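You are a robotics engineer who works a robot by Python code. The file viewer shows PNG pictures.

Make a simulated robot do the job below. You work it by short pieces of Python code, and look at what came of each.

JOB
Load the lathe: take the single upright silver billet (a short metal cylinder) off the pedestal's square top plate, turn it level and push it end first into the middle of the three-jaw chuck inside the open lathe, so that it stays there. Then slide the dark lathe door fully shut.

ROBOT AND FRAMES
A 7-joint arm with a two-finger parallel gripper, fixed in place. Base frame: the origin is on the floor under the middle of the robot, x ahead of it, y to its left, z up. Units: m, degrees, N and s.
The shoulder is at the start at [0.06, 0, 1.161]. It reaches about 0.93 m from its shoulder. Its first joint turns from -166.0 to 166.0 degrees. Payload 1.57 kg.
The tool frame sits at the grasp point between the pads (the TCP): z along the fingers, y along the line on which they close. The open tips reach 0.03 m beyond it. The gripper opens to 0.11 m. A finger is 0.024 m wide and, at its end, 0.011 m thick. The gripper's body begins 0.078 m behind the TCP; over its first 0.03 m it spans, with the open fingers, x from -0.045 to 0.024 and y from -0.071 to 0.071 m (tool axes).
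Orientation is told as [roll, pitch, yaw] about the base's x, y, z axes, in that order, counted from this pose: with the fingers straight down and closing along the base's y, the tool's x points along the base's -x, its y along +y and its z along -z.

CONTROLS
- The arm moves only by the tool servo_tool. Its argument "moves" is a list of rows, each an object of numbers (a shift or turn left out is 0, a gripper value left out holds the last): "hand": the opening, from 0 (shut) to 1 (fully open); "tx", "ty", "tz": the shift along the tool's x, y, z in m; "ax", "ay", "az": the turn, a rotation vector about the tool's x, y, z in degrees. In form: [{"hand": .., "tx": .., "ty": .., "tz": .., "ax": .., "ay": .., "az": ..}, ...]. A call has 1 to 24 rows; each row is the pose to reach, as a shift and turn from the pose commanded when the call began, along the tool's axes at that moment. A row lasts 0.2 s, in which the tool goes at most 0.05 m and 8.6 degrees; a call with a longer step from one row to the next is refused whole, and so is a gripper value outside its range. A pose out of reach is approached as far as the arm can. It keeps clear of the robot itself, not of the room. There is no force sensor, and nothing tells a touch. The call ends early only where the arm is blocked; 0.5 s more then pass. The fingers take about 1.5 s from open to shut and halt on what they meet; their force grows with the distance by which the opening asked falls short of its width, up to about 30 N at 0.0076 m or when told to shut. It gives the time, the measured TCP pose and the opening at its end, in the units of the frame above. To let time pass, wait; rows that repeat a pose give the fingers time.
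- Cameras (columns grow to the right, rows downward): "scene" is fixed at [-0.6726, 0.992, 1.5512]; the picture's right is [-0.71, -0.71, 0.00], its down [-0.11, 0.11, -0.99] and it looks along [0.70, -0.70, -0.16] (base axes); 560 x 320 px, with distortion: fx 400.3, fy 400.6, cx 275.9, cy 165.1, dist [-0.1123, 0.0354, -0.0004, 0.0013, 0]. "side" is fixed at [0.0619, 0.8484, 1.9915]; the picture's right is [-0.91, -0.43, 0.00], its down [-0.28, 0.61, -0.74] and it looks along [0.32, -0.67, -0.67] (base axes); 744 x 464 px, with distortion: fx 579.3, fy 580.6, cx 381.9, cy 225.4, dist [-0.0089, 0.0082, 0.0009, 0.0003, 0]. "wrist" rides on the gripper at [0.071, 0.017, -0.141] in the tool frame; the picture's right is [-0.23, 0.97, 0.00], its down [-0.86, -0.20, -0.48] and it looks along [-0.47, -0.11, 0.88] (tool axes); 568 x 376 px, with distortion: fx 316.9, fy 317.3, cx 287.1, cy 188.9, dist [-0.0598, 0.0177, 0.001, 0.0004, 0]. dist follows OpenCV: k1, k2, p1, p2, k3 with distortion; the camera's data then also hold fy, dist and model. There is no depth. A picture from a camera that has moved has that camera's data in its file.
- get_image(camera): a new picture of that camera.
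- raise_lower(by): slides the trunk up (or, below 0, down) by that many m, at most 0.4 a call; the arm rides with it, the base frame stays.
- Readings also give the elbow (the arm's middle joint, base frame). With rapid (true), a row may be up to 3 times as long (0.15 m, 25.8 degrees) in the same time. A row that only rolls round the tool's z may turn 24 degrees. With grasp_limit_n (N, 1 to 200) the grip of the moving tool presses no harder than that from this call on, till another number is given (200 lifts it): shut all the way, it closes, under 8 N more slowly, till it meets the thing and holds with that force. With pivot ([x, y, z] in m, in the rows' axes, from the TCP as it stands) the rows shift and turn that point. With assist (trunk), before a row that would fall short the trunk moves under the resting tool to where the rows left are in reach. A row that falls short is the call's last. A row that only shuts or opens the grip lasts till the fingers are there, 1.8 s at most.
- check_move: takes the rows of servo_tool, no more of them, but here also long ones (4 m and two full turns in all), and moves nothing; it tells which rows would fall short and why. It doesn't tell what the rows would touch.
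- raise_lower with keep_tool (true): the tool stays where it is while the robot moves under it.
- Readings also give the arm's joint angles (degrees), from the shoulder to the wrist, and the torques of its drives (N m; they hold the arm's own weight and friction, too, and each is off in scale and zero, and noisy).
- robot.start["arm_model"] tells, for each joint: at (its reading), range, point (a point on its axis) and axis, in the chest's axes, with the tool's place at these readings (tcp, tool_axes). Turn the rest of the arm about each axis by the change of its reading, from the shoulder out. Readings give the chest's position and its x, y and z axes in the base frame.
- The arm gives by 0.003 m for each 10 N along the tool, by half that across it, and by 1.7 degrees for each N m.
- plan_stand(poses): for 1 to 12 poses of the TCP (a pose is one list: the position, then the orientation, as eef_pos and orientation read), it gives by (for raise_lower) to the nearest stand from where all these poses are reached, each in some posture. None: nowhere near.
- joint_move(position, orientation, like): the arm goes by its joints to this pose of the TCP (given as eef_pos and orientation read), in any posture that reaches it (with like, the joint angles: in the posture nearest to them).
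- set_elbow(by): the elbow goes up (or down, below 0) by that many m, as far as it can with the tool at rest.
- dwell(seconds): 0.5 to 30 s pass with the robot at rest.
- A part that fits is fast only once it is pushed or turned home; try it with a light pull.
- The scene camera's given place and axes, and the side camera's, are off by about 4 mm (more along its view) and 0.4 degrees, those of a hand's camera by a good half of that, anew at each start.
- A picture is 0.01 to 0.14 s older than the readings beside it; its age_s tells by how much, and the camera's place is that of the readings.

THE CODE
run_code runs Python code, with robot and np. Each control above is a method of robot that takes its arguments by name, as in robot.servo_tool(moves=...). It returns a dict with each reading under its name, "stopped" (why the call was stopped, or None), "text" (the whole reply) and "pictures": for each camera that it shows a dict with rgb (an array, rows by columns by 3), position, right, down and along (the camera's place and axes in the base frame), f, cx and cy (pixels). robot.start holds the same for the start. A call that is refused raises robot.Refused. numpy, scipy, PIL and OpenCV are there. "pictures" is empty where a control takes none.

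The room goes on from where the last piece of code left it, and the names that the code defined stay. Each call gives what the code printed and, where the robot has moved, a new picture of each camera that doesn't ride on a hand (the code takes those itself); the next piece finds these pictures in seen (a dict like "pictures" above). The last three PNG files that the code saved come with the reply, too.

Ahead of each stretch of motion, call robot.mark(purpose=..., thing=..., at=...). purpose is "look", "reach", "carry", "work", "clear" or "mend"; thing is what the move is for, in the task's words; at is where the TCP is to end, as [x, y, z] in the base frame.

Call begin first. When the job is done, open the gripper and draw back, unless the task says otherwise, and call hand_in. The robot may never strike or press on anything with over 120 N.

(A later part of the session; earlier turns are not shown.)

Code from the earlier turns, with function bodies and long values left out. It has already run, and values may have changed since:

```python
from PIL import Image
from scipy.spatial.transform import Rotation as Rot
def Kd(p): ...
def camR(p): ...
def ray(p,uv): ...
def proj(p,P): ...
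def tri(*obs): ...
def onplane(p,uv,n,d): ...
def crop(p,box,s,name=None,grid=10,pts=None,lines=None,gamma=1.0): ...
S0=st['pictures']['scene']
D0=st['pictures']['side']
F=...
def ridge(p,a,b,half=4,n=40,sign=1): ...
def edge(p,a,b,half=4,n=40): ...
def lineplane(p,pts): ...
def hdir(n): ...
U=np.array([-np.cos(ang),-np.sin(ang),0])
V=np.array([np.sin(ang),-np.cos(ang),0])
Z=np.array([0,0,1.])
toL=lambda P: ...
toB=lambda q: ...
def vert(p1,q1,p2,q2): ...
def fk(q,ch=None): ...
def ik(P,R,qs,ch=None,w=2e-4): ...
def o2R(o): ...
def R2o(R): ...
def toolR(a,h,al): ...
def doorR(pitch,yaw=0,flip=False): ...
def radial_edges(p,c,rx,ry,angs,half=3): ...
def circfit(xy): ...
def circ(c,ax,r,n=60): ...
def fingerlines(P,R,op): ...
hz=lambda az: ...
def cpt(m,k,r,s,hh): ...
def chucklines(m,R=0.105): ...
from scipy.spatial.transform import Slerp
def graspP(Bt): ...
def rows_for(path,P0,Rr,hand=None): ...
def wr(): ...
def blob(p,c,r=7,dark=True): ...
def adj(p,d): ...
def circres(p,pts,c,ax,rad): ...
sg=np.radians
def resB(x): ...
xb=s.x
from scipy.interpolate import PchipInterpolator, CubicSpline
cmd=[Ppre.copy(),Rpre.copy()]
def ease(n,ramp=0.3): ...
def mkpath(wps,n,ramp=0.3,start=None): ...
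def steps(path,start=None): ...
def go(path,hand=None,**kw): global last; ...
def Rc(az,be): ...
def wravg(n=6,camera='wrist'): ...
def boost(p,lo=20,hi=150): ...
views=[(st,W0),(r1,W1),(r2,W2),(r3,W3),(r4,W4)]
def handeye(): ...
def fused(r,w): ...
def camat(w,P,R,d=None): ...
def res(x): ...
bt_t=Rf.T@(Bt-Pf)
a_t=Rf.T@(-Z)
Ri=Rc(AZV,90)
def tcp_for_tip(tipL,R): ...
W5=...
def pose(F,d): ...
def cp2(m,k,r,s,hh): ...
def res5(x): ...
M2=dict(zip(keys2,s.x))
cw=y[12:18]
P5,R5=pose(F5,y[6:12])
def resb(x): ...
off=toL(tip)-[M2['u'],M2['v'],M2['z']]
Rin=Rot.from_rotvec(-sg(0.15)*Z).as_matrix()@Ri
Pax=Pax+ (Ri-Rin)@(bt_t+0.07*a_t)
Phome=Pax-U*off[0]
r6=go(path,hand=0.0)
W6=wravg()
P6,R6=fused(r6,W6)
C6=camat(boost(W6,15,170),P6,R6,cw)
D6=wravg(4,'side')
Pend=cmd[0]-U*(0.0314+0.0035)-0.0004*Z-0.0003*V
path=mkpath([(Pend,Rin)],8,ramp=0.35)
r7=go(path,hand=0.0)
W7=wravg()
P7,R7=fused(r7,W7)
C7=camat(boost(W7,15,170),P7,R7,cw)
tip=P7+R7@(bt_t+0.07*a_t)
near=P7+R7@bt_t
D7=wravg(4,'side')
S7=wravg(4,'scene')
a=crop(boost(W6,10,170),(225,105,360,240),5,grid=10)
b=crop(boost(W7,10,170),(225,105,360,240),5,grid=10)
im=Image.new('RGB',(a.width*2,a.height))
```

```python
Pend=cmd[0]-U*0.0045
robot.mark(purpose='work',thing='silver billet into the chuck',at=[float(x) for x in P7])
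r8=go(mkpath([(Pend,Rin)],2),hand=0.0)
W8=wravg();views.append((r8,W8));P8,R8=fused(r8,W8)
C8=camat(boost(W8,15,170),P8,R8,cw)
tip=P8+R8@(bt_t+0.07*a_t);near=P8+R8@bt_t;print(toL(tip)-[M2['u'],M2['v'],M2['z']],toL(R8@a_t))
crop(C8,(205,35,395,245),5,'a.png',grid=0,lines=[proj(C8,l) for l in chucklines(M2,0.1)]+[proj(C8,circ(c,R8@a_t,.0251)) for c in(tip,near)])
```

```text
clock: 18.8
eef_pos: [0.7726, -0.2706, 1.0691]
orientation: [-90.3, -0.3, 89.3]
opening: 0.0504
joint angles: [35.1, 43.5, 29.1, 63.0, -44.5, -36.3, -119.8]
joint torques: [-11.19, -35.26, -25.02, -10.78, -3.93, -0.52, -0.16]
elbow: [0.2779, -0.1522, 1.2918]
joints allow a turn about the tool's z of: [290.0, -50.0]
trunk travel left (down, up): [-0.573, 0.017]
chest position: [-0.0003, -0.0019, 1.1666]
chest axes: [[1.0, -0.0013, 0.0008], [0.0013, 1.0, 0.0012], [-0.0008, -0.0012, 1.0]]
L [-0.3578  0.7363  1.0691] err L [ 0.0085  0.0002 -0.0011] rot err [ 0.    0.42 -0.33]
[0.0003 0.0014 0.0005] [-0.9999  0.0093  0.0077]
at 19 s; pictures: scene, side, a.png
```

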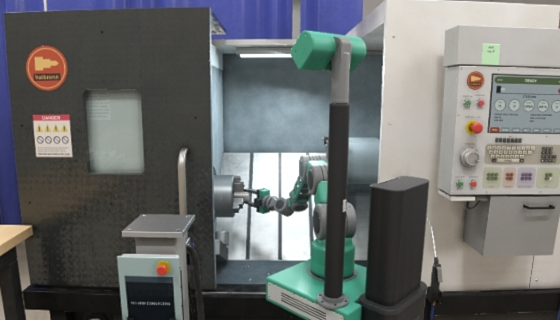

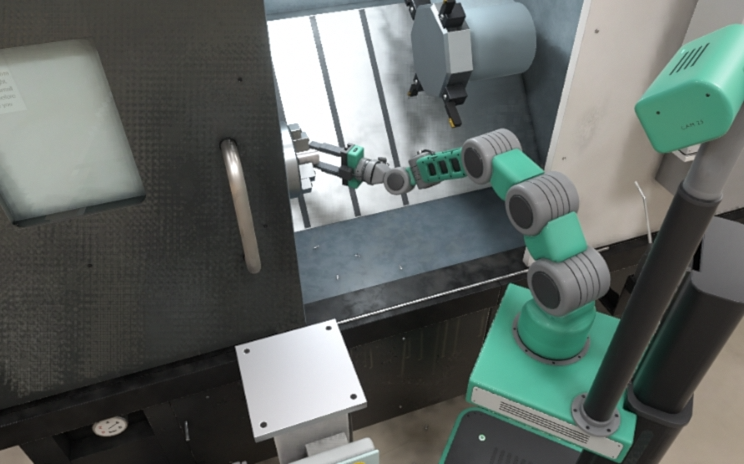

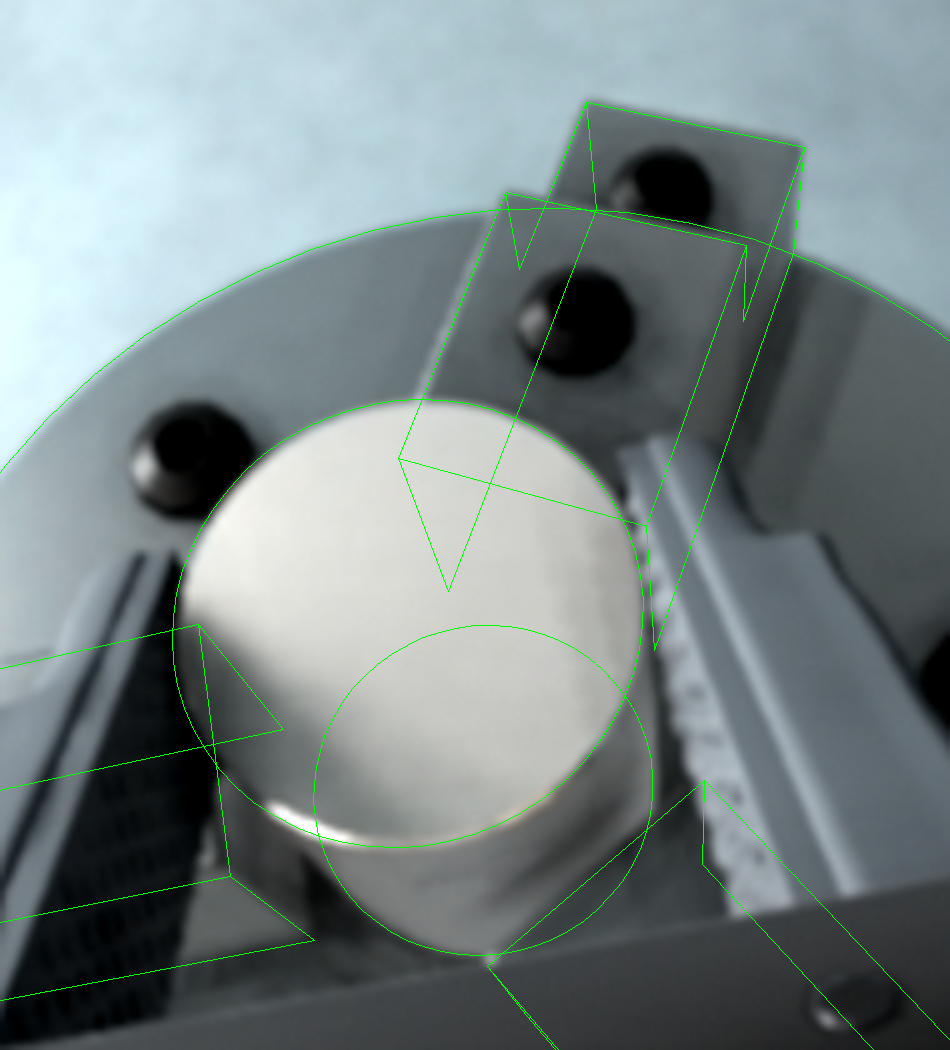

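```python
Pend=cmd[0]+U*0.008-0.004*Z
robot.mark(purpose='work',thing='silver billet into the chuck',at=[float(x) for x in Pend])
r9=go(mkpath([(Pend,Rin)],3),hand=0.0)
W9=wravg();views.append((r9,W9));P9,R9=fused(r9,W9)
C9=camat(boost(W9,15,170),P9,R9,cw)
tip=P9+R9@(bt_t+0.07*a_t);near=P9+R9@bt_t;print(toL(tip)-[M2['u'],M2['v'],M2['z']],toL(R9@a_t))
crop(C9,(205,35,395,245),5,'a.png',grid=0,lines=[proj(C9,l) for l in chucklines(M2,0.1)]+[proj(C9,circ(c,R9@a_t,.0251)) for c in(tip,near)])
```

```text
clock: 19.9
eef_pos: [0.7721, -0.2696, 1.0662]
orientation: [-90.2, -0.3, 89.7]
opening: 0.0504
joint angles: [35.7, 43.8, 29.2, 62.7, -45.4, -35.8, -120.6]
joint torques: [-1.19, -33.76, -22.98, -9.44, -1.86, -1.67, -0.06]
elbow: [0.2799, -0.1567, 1.2903]
joints allow a turn about the tool's z of: [290.0, -50.0]
trunk travel left (down, up): [-0.573, 0.017]
chest position: [0.0001, -0.0011, 1.1656]
chest axes: [[1.0, 0.0019, -0.0001], [-0.0019, 1.0, 0.0003], [0.0001, -0.0003, 1.0]]
L [-0.3581  0.7352  1.0662] err L [ 0.0001 -0.0008 -0.    ] rot err [-0.07  0.35  0.07]
[-0.0002  0.0001 -0.0017] [-1.      0.0021  0.0044]
at 20 s; pictures: scene, side, a.png
```

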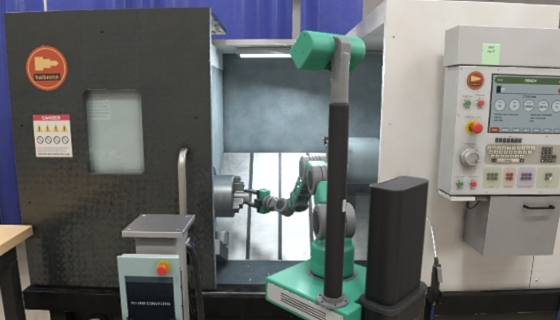

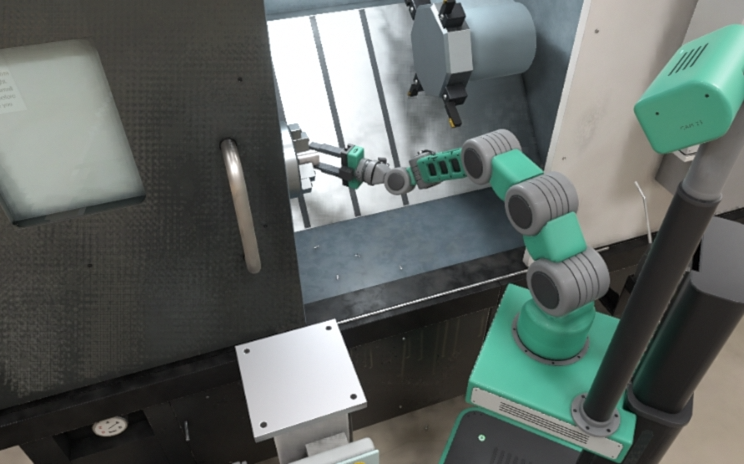

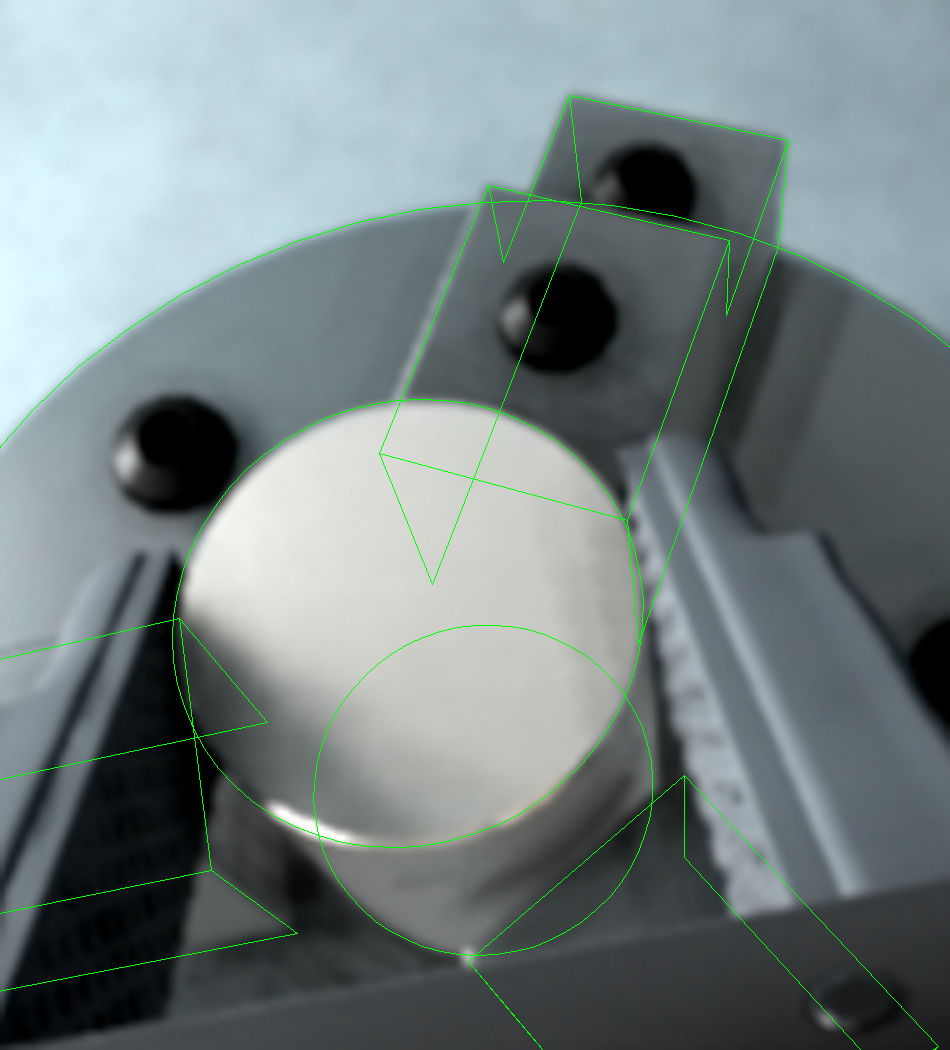

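```python
Pend=cmd[0]-0.0055*Z-0.0005*U
robot.mark(purpose='carry',thing='silver billet onto the chuck jaws',at=[float(x) for x in Pend])
r10=go(mkpath([(Pend,Rin)],3),hand=0.0)
W10=wravg();views.append((r10,W10));P10,R10=fused(r10,W10)
C10=camat(boost(W10,15,170),P10,R10,cw)
tip=P10+R10@(bt_t+0.07*a_t);near=P10+R10@bt_t;print(toL(tip)-[M2['u'],M2['v'],M2['z']],toL(R10@a_t))
crop(C10,(205,35,395,245),5,'a.png',grid=0,lines=[proj(C10,l) for l in chucklines(M2,0.1)]+[proj(C10,circ(c,R10@a_t,.0251)) for c in(tip,near)])
```

```text
clock: 20.7
eef_pos: [0.7731, -0.27, 1.0636]
orientation: [-90.4, -0.1, 89.7]
opening: 0.0504
joint angles: [35.7, 44.9, 29.2, 61.7, -45.9, -36.1, -120.9]
joint torques: [-2.22, -27.94, -19.21, -7.43, -0.61, -0.52, -0.11]
elbow: [0.2804, -0.155, 1.2863]
joints allow a turn about the tool's z of: [290.0, -50.0]
trunk travel left (down, up): [-0.573, 0.017]
chest position: [-0.0009, -0.0003, 1.1655]
chest axes: [[1.0, -0.0001, 0.0005], [0.0001, 1.0, 0.0], [-0.0005, 0.0, 1.0]]
L [-0.3586  0.7362  1.0636] err L [0.0002 0.0002 0.0029] rot err [0.21 0.35 0.07]
[-0.0003  0.0006 -0.0049] [-1.      0.0007  0.0076]
at 21 s; pictures: scene, side, a.png
```

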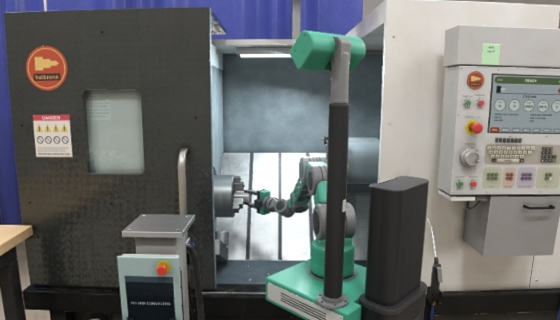

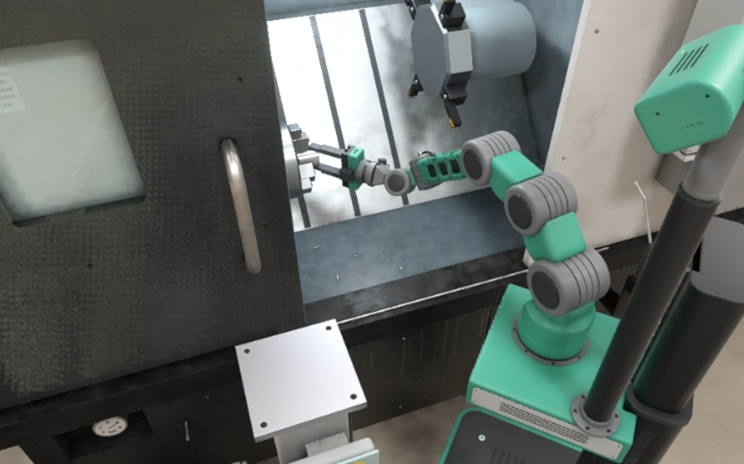

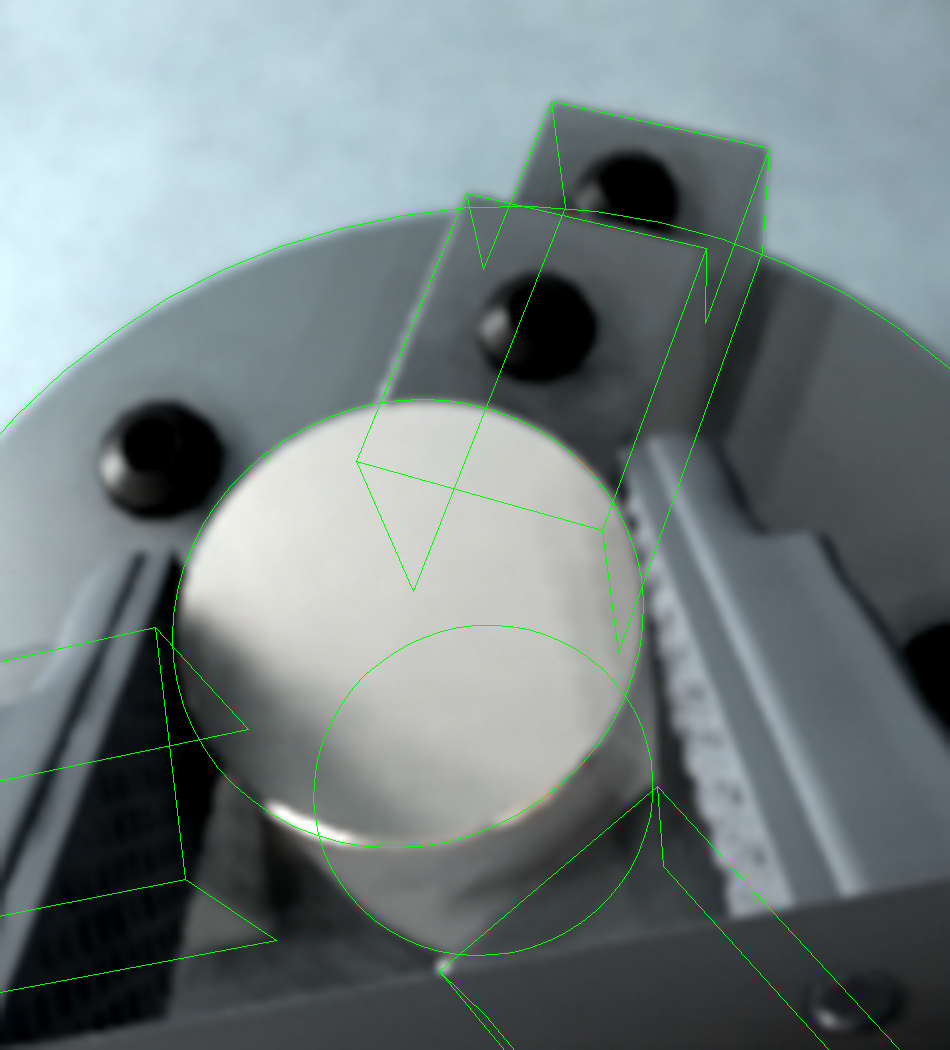

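```python
Dn=adj(wravg(6,'side'),xb[:6]);Sn=adj(wravg(6,'scene'),xb[6:12])
eL=edge(Dn,(231.8,190),(244,255),3);eR=edge(Dn,(248,195),(259.3,255),3)
sL=edge(Sn,(177.2,166),(179,210),2.5);sR=edge(Sn,(185.2,166),(186.4,210),2.5)
def vplane(p,pts):
    d=np.array([ray(p,q)[1][:2] for q in pts]);a=np.median(np.arctan2(d[:,1],d[:,0]));return a,np.std(np.arctan2(d[:,1],d[:,0]))
def vtri(a1,a2):
    d1=np.array([np.cos(a1),np.sin(a1)]);d2=np.array([np.cos(a2),np.sin(a2)])
    t=np.linalg.solve(np.c_[d1,-d2],(Sn['position']-Dn['position'])[:2]);return toL(np.r_[Dn['position'][:2]+t[0]*d1,0]),t
aL,aR,bL,bR=vplane(Dn,eL),vplane(Dn,eR),vplane(Sn,sL),vplane(Sn,sR);print(aL,aR,bL,bR)
Hc,t=vtri((aL[0]+aR[0])/2,(bL[0]+bR[0])/2);print('handle',Hc,'dia',abs(aL[0]-aR[0])*t[0],abs(bL[0]-bR[0])*t[1])
for k in('handle top mount','door dot','door dot2'):
    a,b=F[k];P,e=tri((Sn,a),(Dn,b));print(k,toL(P),e)
for uv in[(234,165),(238.5,190),(251,255),(254,270)]: print(uv,toL(onplane(Dn,uv,V,Hc[1])))
print('door edge',vtri(vplane(Dn,edge(Dn,(265,10),(303,300),3))[0],vplane(Sn,edge(Sn,(209.7,20),(212.5,220),3))[0])[0])
print('jamb',vtri(vplane(Dn,edge(Dn,(584,5),(571,65),3))[0],vplane(Sn,edge(Sn,(385,30),(379.5,170),3))[0])[0])
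P,e=tri((Dn,(596.3,30.7)),(Sn,(393.2,36.4)));print('panel dot?',toL(P),e)
P,e=tri((Dn,(596.3,30.7)),(Sn,(389.5,123)));print('panel dot?',toL(P),e)
print('jamb foot',toL(onplane(Dn,(523,260),Z,0.68)),toL(onplane(Dn,(527.5,266),Z,0.68)))
crop(Dn,(490,200,620,300),8,'a.png',grid=10)
crop(Sn,(190,0,410,310),3,'b.png',grid=20)
```

```text
(np.float64(-0.8118945284579144), np.float64(0.0002957025787634419)) (np.float64(-0.8435547373015957), np.float64(0.0002598974104439013)) (np.float64(-0.5396504615429909), np.float64(0.0003302445448957099)) (np.float64(-0.557966922131536), np.float64(0.0004900543542638137))
handle [-0.6053  0.392   0.    ] dia 0.030095352560668965 0.029596861117344418
handle top mount [-0.6053  0.4649  1.3344] [0.0004, 0.0004]
door dot [-0.5598  0.4693  1.0982] [0.0012, 0.0012]
door dot2 [-0.5575  0.4675  1.4689] [0.0009, 0.0009]
(234, 165) [-0.6037  0.392   1.3324]
(238.5, 190) [-0.605   0.392   1.2714]
(251, 255) [-0.6071  0.392   1.0896]
(254, 270) [-0.6075  0.392   1.042 ]
door edge [-0.4949  0.4778  0.    ]
jamb [0.2137 0.5046 0.    ]
panel dot? [0.0627 0.1359 1.6739] [0.11, 0.11]
panel dot? [0.2442 0.472  1.4462] [0.0015, 0.0015]
jamb foot [0.2192 0.5107 0.68  ] [0.2192 0.4827 0.68  ]
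at 21 s; pictures: a.png, b.png
```

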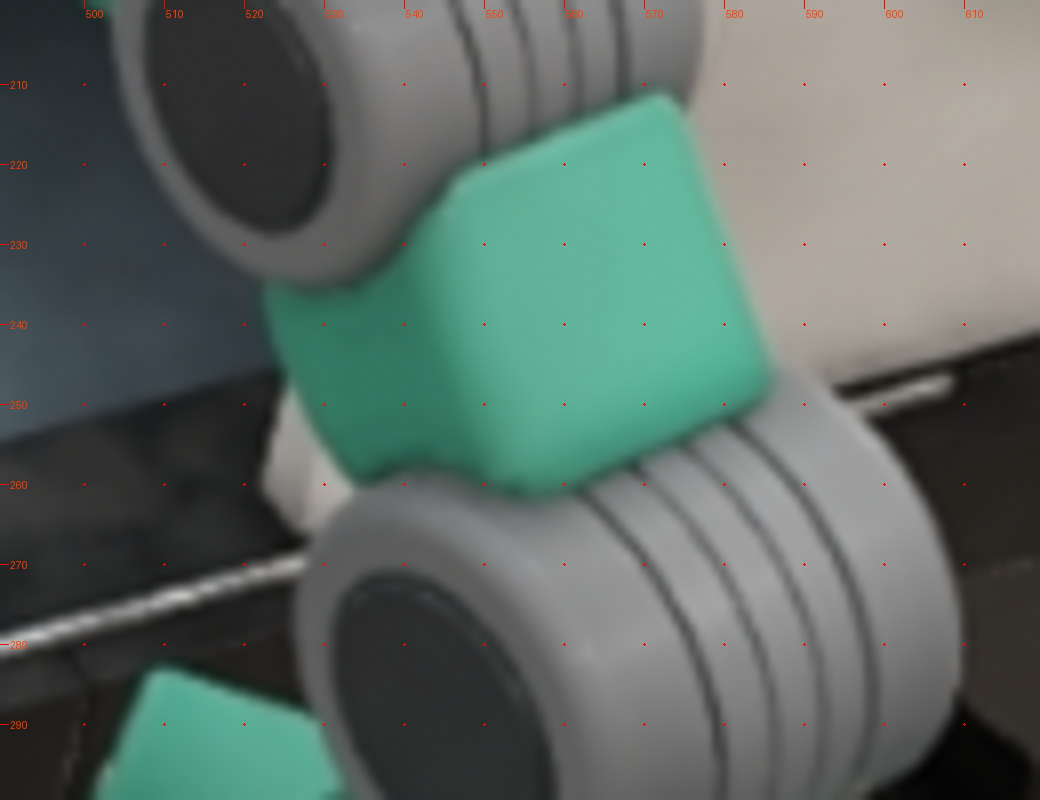

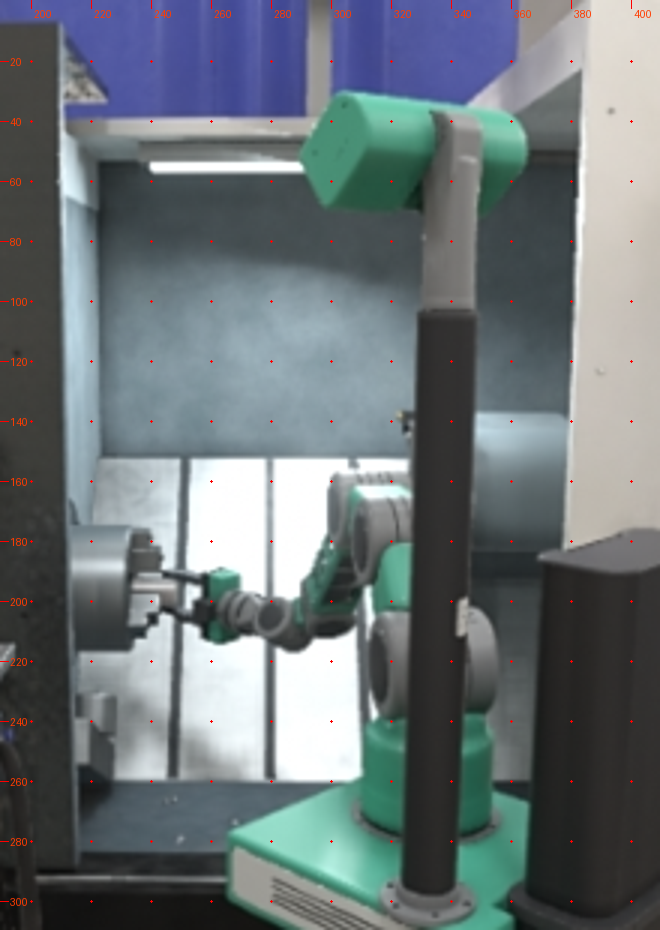

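```python
CH=np.array(r10['chest position'])
def scan(pitch,z,y0,y1,ch=None):
    q=np.array([-20,20,10,60,40,30,10.]);out=[]
    for u in np.linspace(-0.605,0.11,7):
        yaw=y0+(y1-y0)*(u+0.605)/0.715
        q,e,ea=ik(toB([u,0.388,z]),doorR(pitch,yaw),q,ch);out.append(q);
        if e>0.001 or ea>0.5: print('  miss',u,e,ea)
    out=np.array(out);print(pitch,z,y0,y1,'min',out.min(0).round(0),'max',out.max(0).round(0),'dj1',np.diff(out[:,0]).round(0))
for pitch in (35,40):
    for z in (1.18,1.25):
        for y0,y1 in((0,0),(15,15),(20,20),(25,-25),(20,-35),(30,0)):
            scan(pitch,z,y0,y1)
```

```text
35 1.18 0 0 min [-38. -62.   5.  46. -50.  19. -25.] max [107.  49.  26. 147.  76.  33.  34.] dj1 [ 2.  4.  8. 22. 69. 40.]
35 1.18 15 15 min [-35. -59.  18.  67. -65.  14. -36.] max [114.  25.  25. 147.  55.  26.  26.] dj1 [ 3.  6. 14. 45. 61. 20.]
35 1.18 20 20 min [-33. -57.  18.  71. -69.  13. -39.] max [115.  20.  25. 147.  49.  28.  24.] dj1 [ 4.  7. 18. 52. 50. 17.]
35 1.18 25 -25 min [-32. -57.  19.  76.   4.  15.   2.] max [ 66.  16.  26. 147.  55.  22.  30.] dj1 [ 1.  2.  5. 12. 31. 46.]
35 1.18 20 -35 min [-33. -51.  19.  71.  29.  16.  13.] max [ 45.  20.  26. 142.  62.  25.  35.] dj1 [ 1.  2.  4. 10. 23. 38.]
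35 1.18 30 0 min [-30. -58.  18.  79. -50.  13. -25.] max [107.  13.  25. 147.  38.  20.  22.] dj1 [ 3.  5. 11. 31. 60. 28.]
  miss -0.605 0.0024065510602248623 1.3941612763191285
35 1.25 0 0 min [-38. -51. -13.  40. -55.  26. -17.] max [108.  59.   3. 147.  84.  35.  25.] dj1 [ 2.  4.  7. 21. 72. 40.]
35 1.25 15 15 min [-35. -57.  11.  61. -71.  23. -24.] max [115.  27.  20. 140.  60.  31.  18.] dj1 [ 3.  6. 14. 46. 62. 19.]
35 1.25 20 20 min [-34. -55.  12.  66. -76.  22. -26.] max [115.  21.  20. 140.  53.  32.  16.] dj1 [ 4.  7. 17. 54. 50. 16.]
35 1.25 25 -25 min [-32. -57.  16.  71.   4.  25.   1.] max [ 65.  16.  21. 137.  60.  30.  20.] dj1 [ 1.  2.  5. 11. 30. 48.]
35 1.25 20 -35 min [-34. -52.  14.  66.  33.  27.   7.] max [ 44.  21.  21. 133.  69.  30.  23.] dj1 [ 1.  2.  4. 10. 22. 39.]
35 1.25 30 0 min [-30. -58.  12.  75. -55.  22. -15.] max [109.  12.  21. 140.  41.  30.  15.] dj1 [ 3.  5. 10. 31. 63. 27.]
40 1.18 0 0 min [-36. -54.   1.  44. -45.  24. -23.] max [103.  51.  18. 147.  77.  39.  32.] dj1 [ 3.  5.  9. 23. 61. 39.]
40 1.18 15 15 min [-33. -55.  16.  64. -61.  21. -33.] max [110.  27.  24. 144.  54.  31.  24.] dj1 [ 4.  7. 15. 41. 56. 21.]
40 1.18 20 20 min [-32. -54.  16.  69. -64.  19. -36.] max [111.  22.  24. 144.  47.  32.  22.] dj1 [ 4.  8. 18. 47. 48. 18.]
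40 1.18 25 -25 min [-30. -55.  19.  73.   3.  22.   1.] max [ 66.  18.  25. 143.  50.  27.  27.] dj1 [ 1.  3.  6. 13. 31. 42.]
40 1.18 20 -35 min [-32. -49.  18.  69.  26.  23.  11.] max [ 48.  22.  25. 139.  58.  29.  32.] dj1 [ 1.  3.  5. 11. 24. 37.]
40 1.18 30 0 min [-28. -55.  16.  76. -46.  19. -23.] max [103.  14.  24. 145.  36.  26.  20.] dj1 [ 3.  6. 12. 30. 53. 28.]
  miss -0.605 0.004750131888949945 2.5285996296106066
40 1.25 0 0 min [-36. -45. -13.  38. -51.  32. -14.] max [104.  59.   0. 146.  84.  40.  22.] dj1 [ 3.  4.  8. 22. 64. 39.]
40 1.25 15 15 min [-34. -54.   9.  57. -68.  29. -21.] max [111.  30.  18. 136.  60.  37.  15.] dj1 [ 4.  7. 14. 43. 57. 21.]
40 1.25 20 20 min [-33. -52.  12.  63. -73.  28. -23.] max [112.  24.  19. 136.  53.  37.  14.] dj1 [ 4.  8. 18. 49. 49. 18.]
40 1.25 25 -25 min [-31. -54.  14.  67.   4.  31.   1.] max [ 66.  19.  20. 134.  56.  36.  18.] dj1 [ 1.  3.  6. 13. 31. 44.]
40 1.25 20 -35 min [-33. -49.  12.  63.  30.  33.   5.] max [ 47.  24.  20. 130.  65.  36.  20.] dj1 [ 1.  2.  5. 11. 23. 37.]
40 1.25 30 0 min [-29. -54.  12.  71. -52.  28. -13.] max [105.  15.  19. 136.  39.  35.  13.] dj1 [ 3.  5. 11. 30. 56. 28.]
at 21 s; pictures: none, as the robot has not moved
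```

```python
Pa=cmd[0]+0.002*Z
Pr=Pa+0.06*U-0.07*V+0.002*Z
p1=[(Pa,Rin)]*4
p2=mkpath([(Pa+0.02*U-0.012*V,Rin),(Pr,Rin)],6,start=[Pa,Rin])
hand=[0.5,0.56,0.6,0.6]+[0.6,0.6,0.6,0.64,0.68,0.7]
c=robot.check_move(moves=rows_for(p1+p2,*cmd));print(c['text'])
robot.mark(purpose='clear',thing='silver billet',at=[float(x) for x in Pr])
r11=go(p1+p2,hand=hand)
W11=wravg();P11,R11=fused(r11,W11)
C11=camat(boost(W11,15,170),P11,R11,cw)
cc=toB([M2['u'],M2['v'],M2['z']-0.0055])
crop(C11,(190,0,420,245),4,'a.png',grid=0,lines=[proj(C11,l) for l in chucklines(M2,0.1)]+[proj(C11,circ(cc+0.07*U,U,.025))])
D11=wravg(4,'side');crop(D11,(275,110,375,200),10,'b.png',grid=10)
S11=wravg(4,'scene');crop(S11,(205,165,285,225),12,'c.png',grid=10)
```

```text
every row is in reach
clock: 23.7
eef_pos: [0.6821, -0.2621, 1.0649]
orientation: [-89.8, 0.0, 89.4]
opening: 0.077
joint angles: [42.6, 29.9, 39.0, 77.2, -58.1, -38.0, -134.8]
joint torques: [-0.7, -25.06, -18.69, -6.72, -1.59, -0.67, -0.15]
elbow: [0.2365, -0.1613, 1.3251]
joints allow a turn about the tool's z of: [310.0, -40.0]
trunk travel left (down, up): [-0.573, 0.017]
chest position: [0.0002, -0.0007, 1.1656]
chest axes: [[1.0, 0.0, 0.0], [0.0, 1.0, 0.0], [0.0, 0.0, 1.0]]
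L [-0.2995  0.6665  1.0649] err L [-0.0008  0.0004  0.0002] rot err [-0.14 -0.14 -0.23]
at 24 s; pictures: scene, side, a.png, b.png, c.png
```

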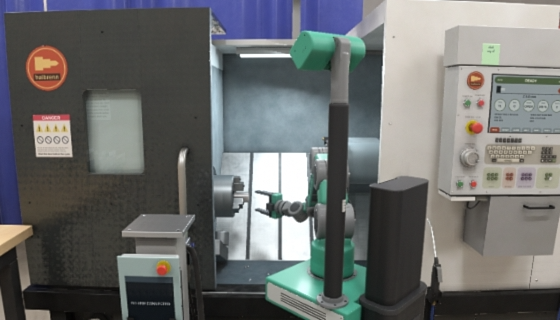

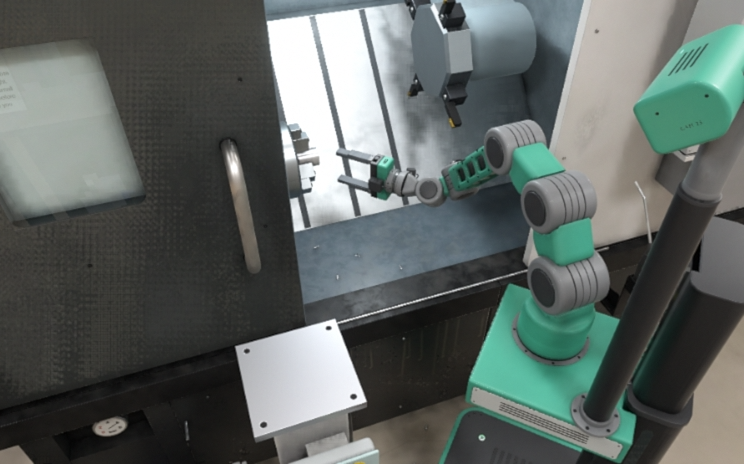

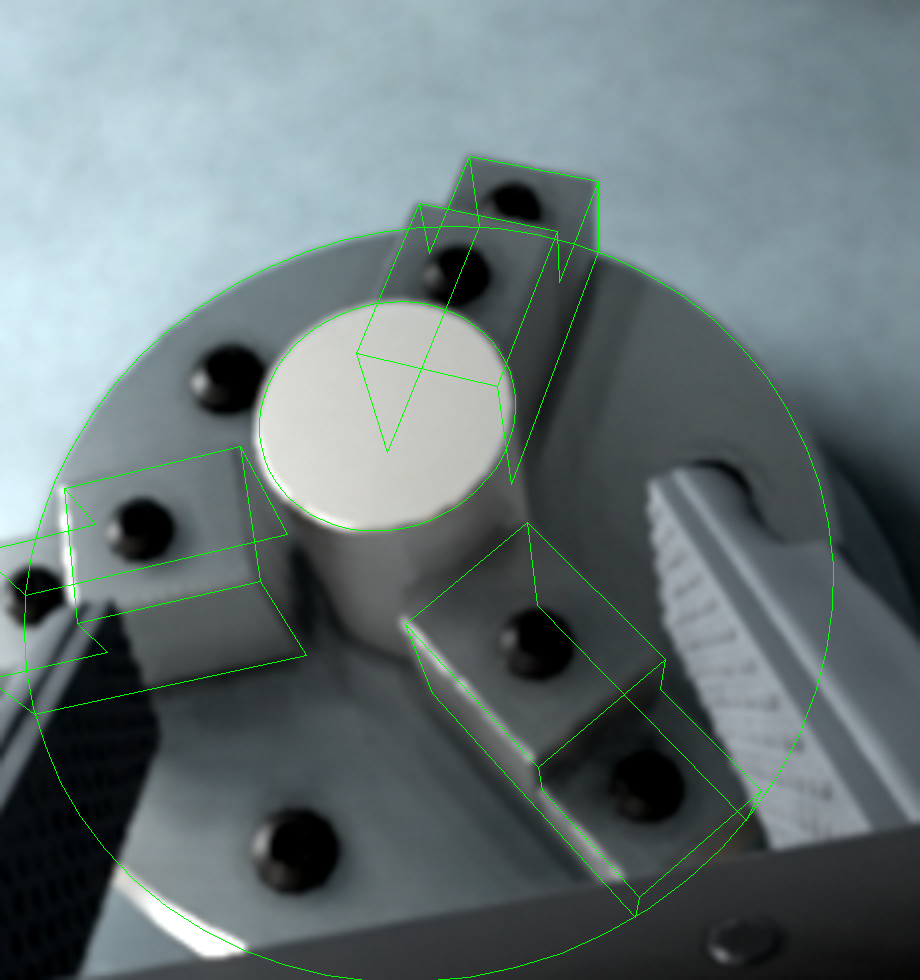

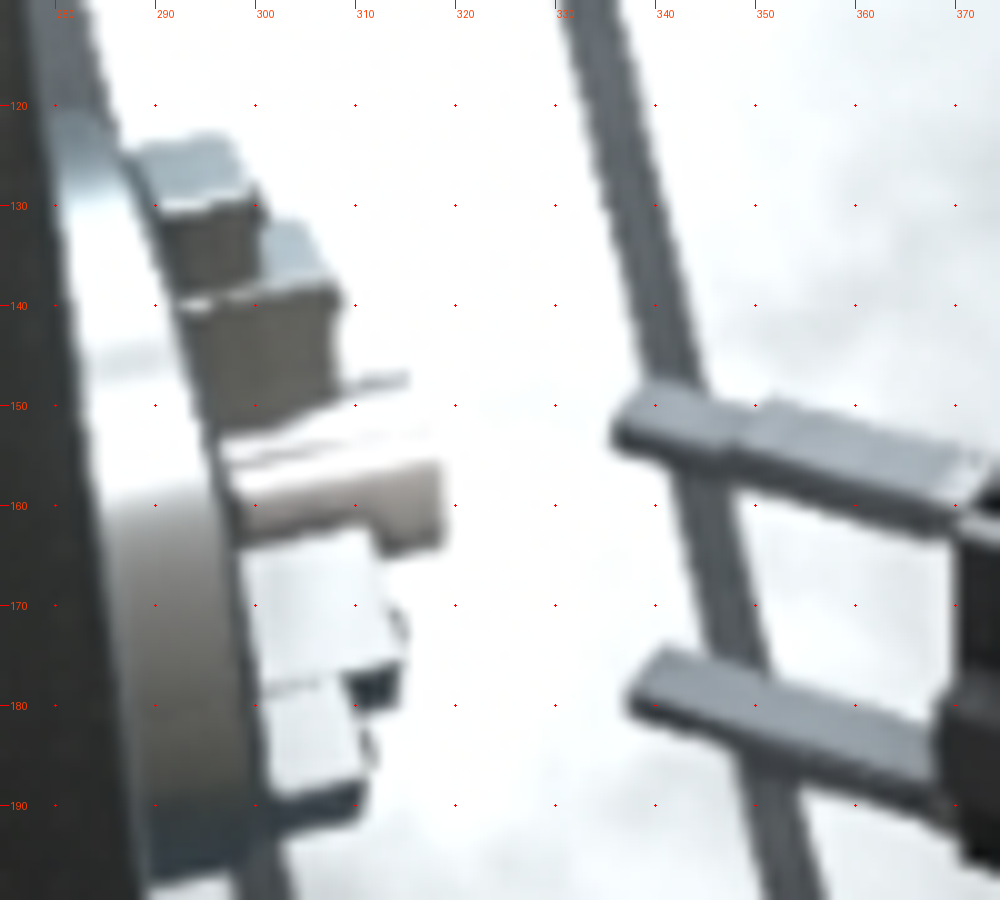

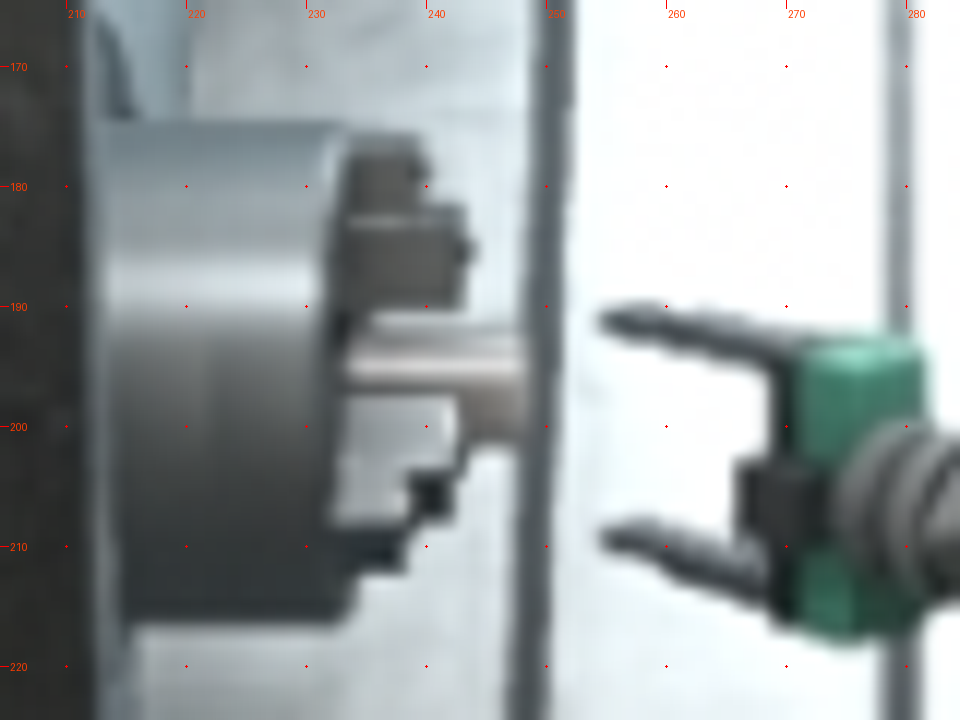

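```python
CH=np.array(r11['chest position'])
PIT=38;ZH=1.21;Y0=20;Y1=-35
Rh=doorR(PIT,Y0);Ph=toB([Hc[0],Hc[1]-0.003,ZH])
fw=Rh[:,2].copy();fw[2]=0;fw/=np.linalg.norm(fw)
Php=Ph-0.075*fw+0.015*Z
Sl=Slerp([0,1],Rot.from_matrix([cmd[1],Rh]))
wps=[(toB([-0.30,0.55,1.10]),Sl(0.2).as_matrix()),(toB([-0.37,0.40,1.17]),Sl(0.55).as_matrix()),(toB([-0.49,0.315,1.215]),Sl(0.88).as_matrix()),(Php,Rh)]
path=mkpath(wps,19,ramp=0.22);print(steps(path).max(0))
q=np.array(r11['joint angles'])
for p,R in path:
    q,e,ea=ik(p,R,q);pts=fk(q)[2]
    tips=[toL(p+R@[0,s*0.05,0.03]) for s in(-1,1)]
    print(toL(p).round(3),'d_handle',round(min(np.linalg.norm(t[:2]-Hc[:2]) for t in tips),3),'d_edge',round(min(np.linalg.norm(t[:2]-[-0.495,0.466]) for t in tips),3),q.round(0),round(e,4),round(ea,1),'elbow',pts[3].round(2))
def slide(u):
    yaw=Y0+(Y1-Y0)*min(1,(u-Hc[0])/0.70);return toB([u,Hc[1]-0.003,ZH]),doorR(PIT,yaw)
chk=path[1::2]+[path[-1],(Ph,Rh)]+[slide(u) for u in np.linspace(Hc[0],0.125,13)[1:]]
c=robot.check_move(moves=rows_for(chk,*cmd));print(len(chk),c['text'])
print('mast',tri((S0,(335,296)),(D0,(597,415))),tri((S0,(338,106)),(D0,(700,197))))
for u in np.linspace(Hc[0],0.125,9):
    q,e,ea=ik(*slide(u),q);print(round(u,2),q.round(0),fk(q)[2][2:5].round(2).tolist())
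```

```text
[0.0367 7.0433]
[-0.298  0.658  1.067] d_handle 0.405 d_edge 0.276 [  43.   28.   40.   79.  -59.  -39. -135.] 0.0 0.0 elbow [ 0.23 -0.16  1.33]
[-0.296  0.637  1.073] d_handle 0.39 d_edge 0.259 [  42.   23.   41.   86.  -58.  -41. -133.] 0.0 0.0 elbow [ 0.22 -0.15  1.34]
[-0.294  0.605  1.081] d_handle 0.367 d_edge 0.235 [  40.   16.   41.   95.  -56.  -45. -128.] 0.0 0.0 elbow [ 0.21 -0.13  1.37]
[-0.296  0.57   1.093] d_handle 0.342 d_edge 0.209 [  37.    9.   39.  107.  -50.  -50. -119.] 0.0 0.0 elbow [ 0.19 -0.1   1.4 ]
[-0.303  0.539  1.105] d_handle 0.315 d_edge 0.183 [  31.    3.   33.  119.  -36.  -54. -101.] 0.0 0.0 elbow [ 0.17 -0.07  1.43]
[-0.312  0.508  1.118] d_handle 0.289 d_edge 0.159 [ 19.  -4.  28. 127. -10. -55. -73.] 0.0 0.0 elbow [ 0.14 -0.03  1.45]
[-0.323  0.478  1.131] d_handle 0.265 d_edge 0.139 [  5. -12.  29. 130.  16. -48. -45.] 0.0 0.0 elbow [ 0.11 -0.01  1.46]
[-0.336  0.45   1.145] d_handle 0.241 d_edge 0.123 [ -7. -17.  30. 131.  31. -38. -27.] 0.0 0.0 elbow [0.09 0.   1.46]
[-0.351  0.424  1.158] d_handle 0.218 d_edge 0.111 [-17. -20.  29. 131.  41. -27. -16.] 0.0 0.0 elbow [0.07 0.   1.46]
[-0.369  0.401  1.169] d_handle 0.195 d_edge 0.104 [-25. -20.  28. 129.  47. -17.  -8.] 0.0 0.0 elbow [0.06 0.   1.46]
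[-0.389  0.382  1.18 ] d_handle 0.171 d_edge 0.102 [-31. -19.  27. 125.  51.  -8.  -2.] 0.0 0.0 elbow [0.07 0.   1.46]
[-0.412  0.364  1.19 ] d_handle 0.149 d_edge 0.107 [-35. -16.  25. 120.  53.   0.   3.] 0.0 0.0 elbow [0.07 0.01 1.46]
[-0.435  0.347  1.199] d_handle 0.129 d_edge 0.115 [-39. -13.  24. 115.  55.   7.   7.] 0.0 0.0 elbow [0.08 0.02 1.47]
[-0.46   0.331  1.207] d_handle 0.111 d_edge 0.111 [-41.  -9.  22. 109.  56.  13.  11.] 0.0 0.0 elbow [0.09 0.03 1.46]
[-0.485  0.318  1.214] d_handle 0.099 d_edge 0.113 [-43.  -5.  20. 102.  57.  19.  14.] 0.0 0.0 elbow [0.11 0.04 1.46]
[-0.515  0.31   1.219] d_handle 0.086 d_edge 0.114 [-43.   0.  19.  95.  57.  23.  17.] 0.0 0.0 elbow [0.12 0.06 1.46]
[-0.548  0.313  1.223] d_handle 0.074 d_edge 0.112 [-42.   7.  17.  87.  56.  26.  18.] 0.0 0.0 elbow [0.15 0.08 1.45]
[-0.571  0.317  1.224] d_handle 0.073 d_edge 0.115 [-41.  12.  15.  81.  56.  29.  18.] 0.0 0.0 elbow [0.16 0.09 1.44]
[-0.58   0.318  1.225] d_handle 0.073 d_edge 0.117 [-41.  14.  14.  79.  56.  30.  18.] 0.0 0.0 elbow [0.17 0.09 1.44]
23 would fall short: row 22, 23 (row 22: the arm would meet the robot's body; short by 0.006 m and 0.0 degrees; the last pose is in reach with the trunk moved by -0.25 m; with assist the robot looks for a place from which the rows are in reach)
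mast (array([-0.0638,  0.163 ,  1.0152]), [0.008, 0.008]) (array([-0.0624,  0.1653,  1.5338]), [0.0041, 0.0041])
-0.61 [-33.  23.  12.  70.  50.  29.  15.] [[0.11, 0.03, 1.31], [0.21, 0.1, 1.42], [0.46, 0.26, 1.37]]
-0.51 [-32.   9.  16.  86.  53.  27.  21.] [[0.08, 0.01, 1.32], [0.16, 0.07, 1.45], [0.41, 0.22, 1.38]]
-0.42 [-31.  -4.  19.  99.  56.  27.  26.] [[0.05, -0.01, 1.32], [0.12, 0.03, 1.46], [0.36, 0.18, 1.38]]
-0.33 [-29. -15.  20. 111.  60.  28.  28.] [[0.03, -0.02, 1.32], [0.07, 0.0, 1.47], [0.32, 0.14, 1.38]]
-0.24 [-25. -25.  19. 121.  62.  29.  29.] [[-0.0, -0.03, 1.31], [0.02, -0.02, 1.47], [0.27, 0.1, 1.37]]
-0.15 [-17. -35.  18. 130.  63.  30.  26.] [[-0.03, -0.03, 1.29], [-0.04, -0.03, 1.45], [0.24, 0.05, 1.37]]
-0.06 [ -3. -43.  17. 136.  59.  30.  21.] [[-0.05, -0.01, 1.28], [-0.08, -0.01, 1.44], [0.2, 0.01, 1.37]]
0.03 [ 21. -48.  16. 139.  46.  28.  15.] [[-0.05, 0.04, 1.27], [-0.1, 0.06, 1.42], [0.17, -0.04, 1.37]]
0.12 [ 53. -48.  17. 137.  23.  24.   8.] [[-0.01, 0.09, 1.27], [-0.04, 0.13, 1.42], [0.14, -0.1, 1.38]]
at 24 s; pictures: scene, side
```

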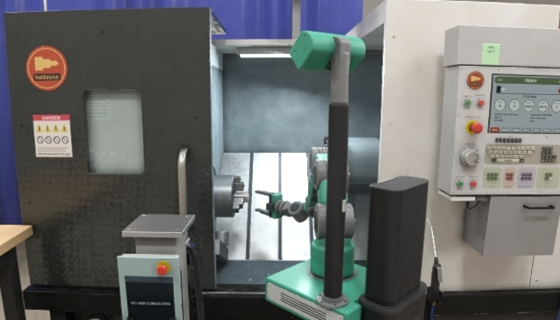

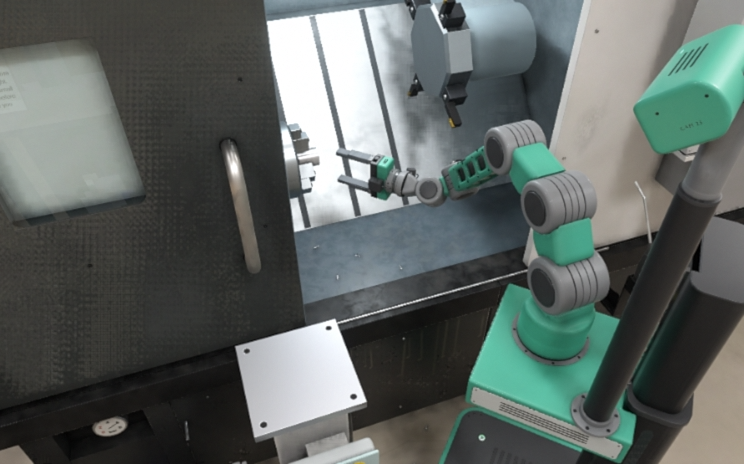

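```python
MAST=np.array([-0.063,0.164])
def slide(u,Y0=20,Y1=-55,PIT=38,ZH=1.21,pw=1.0):
    s=min(1,max(0,(u-Hc[0])/0.70));yaw=Y0+(Y1-Y0)*s**pw;return toB([u,Hc[1]-0.003,ZH]),doorR(PIT,yaw)
for a in [(20,-45,38,1.21,1),(20,-55,38,1.21,1),(20,-55,38,1.21,1.4),(20,-50,42,1.21,1.2),(15,-55,40,1.17,1.4),(20,-60,40,1.21,1.5)]:
    q=np.array([-33,23,12,70,50,29,15.]);Q=[];dm=[]
    for u in np.linspace(Hc[0],0.125,13):
        q,e,ea=ik(*slide(u,*a),q);Q.append(q);dm.append(np.linalg.norm(fk(q)[2][3][:2]-MAST))
    Q=np.array(Q)
    chk=path[1::2]+[path[-1]]+[slide(u,*a) for u in np.linspace(Hc[0],0.125,13)]
    c=robot.check_move(moves=rows_for(chk,*cmd))
    print(a,Q.min(0).round(0),Q.max(0).round(0),'mast',round(min(dm),3),c['text'][:90])
```

```text
(20, -45, 38, 1.21, 1) [-33. -43.  12.  71.  42.  25.  15.] [ 40.  23.  20. 134.  68.  32.  31.] mast 0.079 would fall short: row 23 (row 23: the arm would meet the robot's body; short by 0.034 m an
(20, -55, 38, 1.21, 1) [-33. -35.  12.  71.  50.  27.  15.] [ 32.  23.  20. 128.  74.  35.  33.] mast 0.12 every row is in reach
(20, -55, 38, 1.21, 1.4) [-33. -36.  12.  71.  49.  25.  15.] [ 32.  23.  20. 131.  69.  32.  30.] mast 0.12 every row is in reach
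(20, -50, 42, 1.21, 1.2) [-32. -38.  11.  68.  46.  30.  13.] [ 38.  24.  19. 130.  65.  36.  28.] mast 0.099 would fall short: row 23 (row 23: the arm would meet the robot's body; short by 0.031 m an
(15, -55, 40, 1.17, 1.4) [-33. -35.  13.  68.  50.  25.  19.] [ 34.  28.  22. 133.  64.  32.  37.] mast 0.127 every row is in reach
(20, -60, 40, 1.21, 1.5) [-32. -33.  12.  69.  48.  27.  14.] [ 31.  24.  19. 128.  69.  35.  29.] mast 0.137 every row is in reach
at 24 s; pictures: scene, side
```

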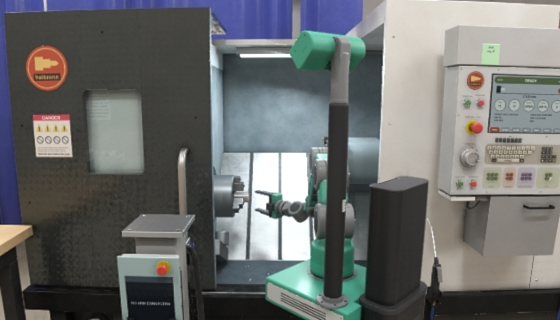

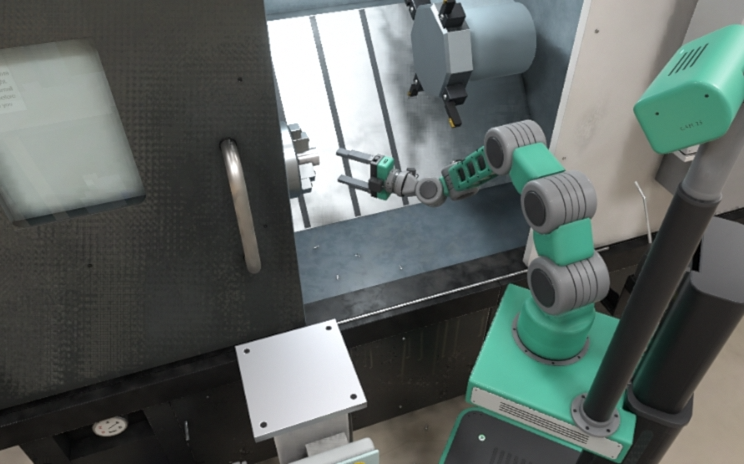

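```python
SCH=(20,-60,38,1.19,1.4)
Ph,Rh=slide(Hc[0],*SCH)
Php=Ph-0.07*fw+0.008*Z
qa=np.array(r11['joint angles']);qa,_,_=ik(cmd[0],cmd[1],qa)
qpre,_,_=ik(Php,Rh,np.array([-41,14,14,79,56,30,18.]))
# orientation from a joint-space blend through a folded via posture, position from clear waypoints
qv=np.array([8,-12,32,125,-8,-8,-62.])
pv,Rv,_=fk(qv);print(toL(pv),R2o(Rv))
fq=PchipInterpolator([0,.5,1],[qa,qv,qpre])
for t in np.linspace(0,1,11):
    p,R,_=fk(fq(t));print(round(t,1),toL(p).round(3),toL(R[:,2]).round(2),toL(R[:,0]).round(2))
```

```text
[-0.3572  0.3844  0.9959] [-37.123  -24.8658  64.4711]
0.0 [-0.299  0.666  1.065] [-0.71  0.71 -0.  ] [ 0.71  0.71 -0.  ]
0.1 [-0.339  0.59   1.058] [-0.74  0.64 -0.19] [ 0.67  0.72 -0.17]
0.2 [-0.361  0.513  1.044] [-0.74  0.57 -0.36] [ 0.67  0.68 -0.3 ]
0.3 [-0.367  0.449  1.026] [-0.7   0.5  -0.51] [ 0.71  0.59 -0.39]
0.4 [-0.363  0.406  1.008] [-0.62  0.46 -0.63] [ 0.78  0.46 -0.42]
0.5 [-0.357  0.384  0.996] [-0.52  0.46 -0.72] [ 0.85  0.31 -0.42]
0.6 [-0.363  0.383  1.001] [-0.41  0.49 -0.77] [ 0.9   0.12 -0.41]
0.7 [-0.39   0.392  1.032] [-0.33  0.56 -0.76] [ 0.89 -0.07 -0.44]
0.8 [-0.441  0.396  1.083] [-0.29  0.64 -0.71] [ 0.79 -0.26 -0.55]
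0.9 [-0.508  0.377  1.144] [-0.27  0.71 -0.66] [ 0.57 -0.44 -0.7 ]
1.0 [-0.581  0.323  1.198] [-0.27  0.74 -0.62] [ 0.21 -0.58 -0.79]
at 24 s; pictures: none, as the robot has not moved
```

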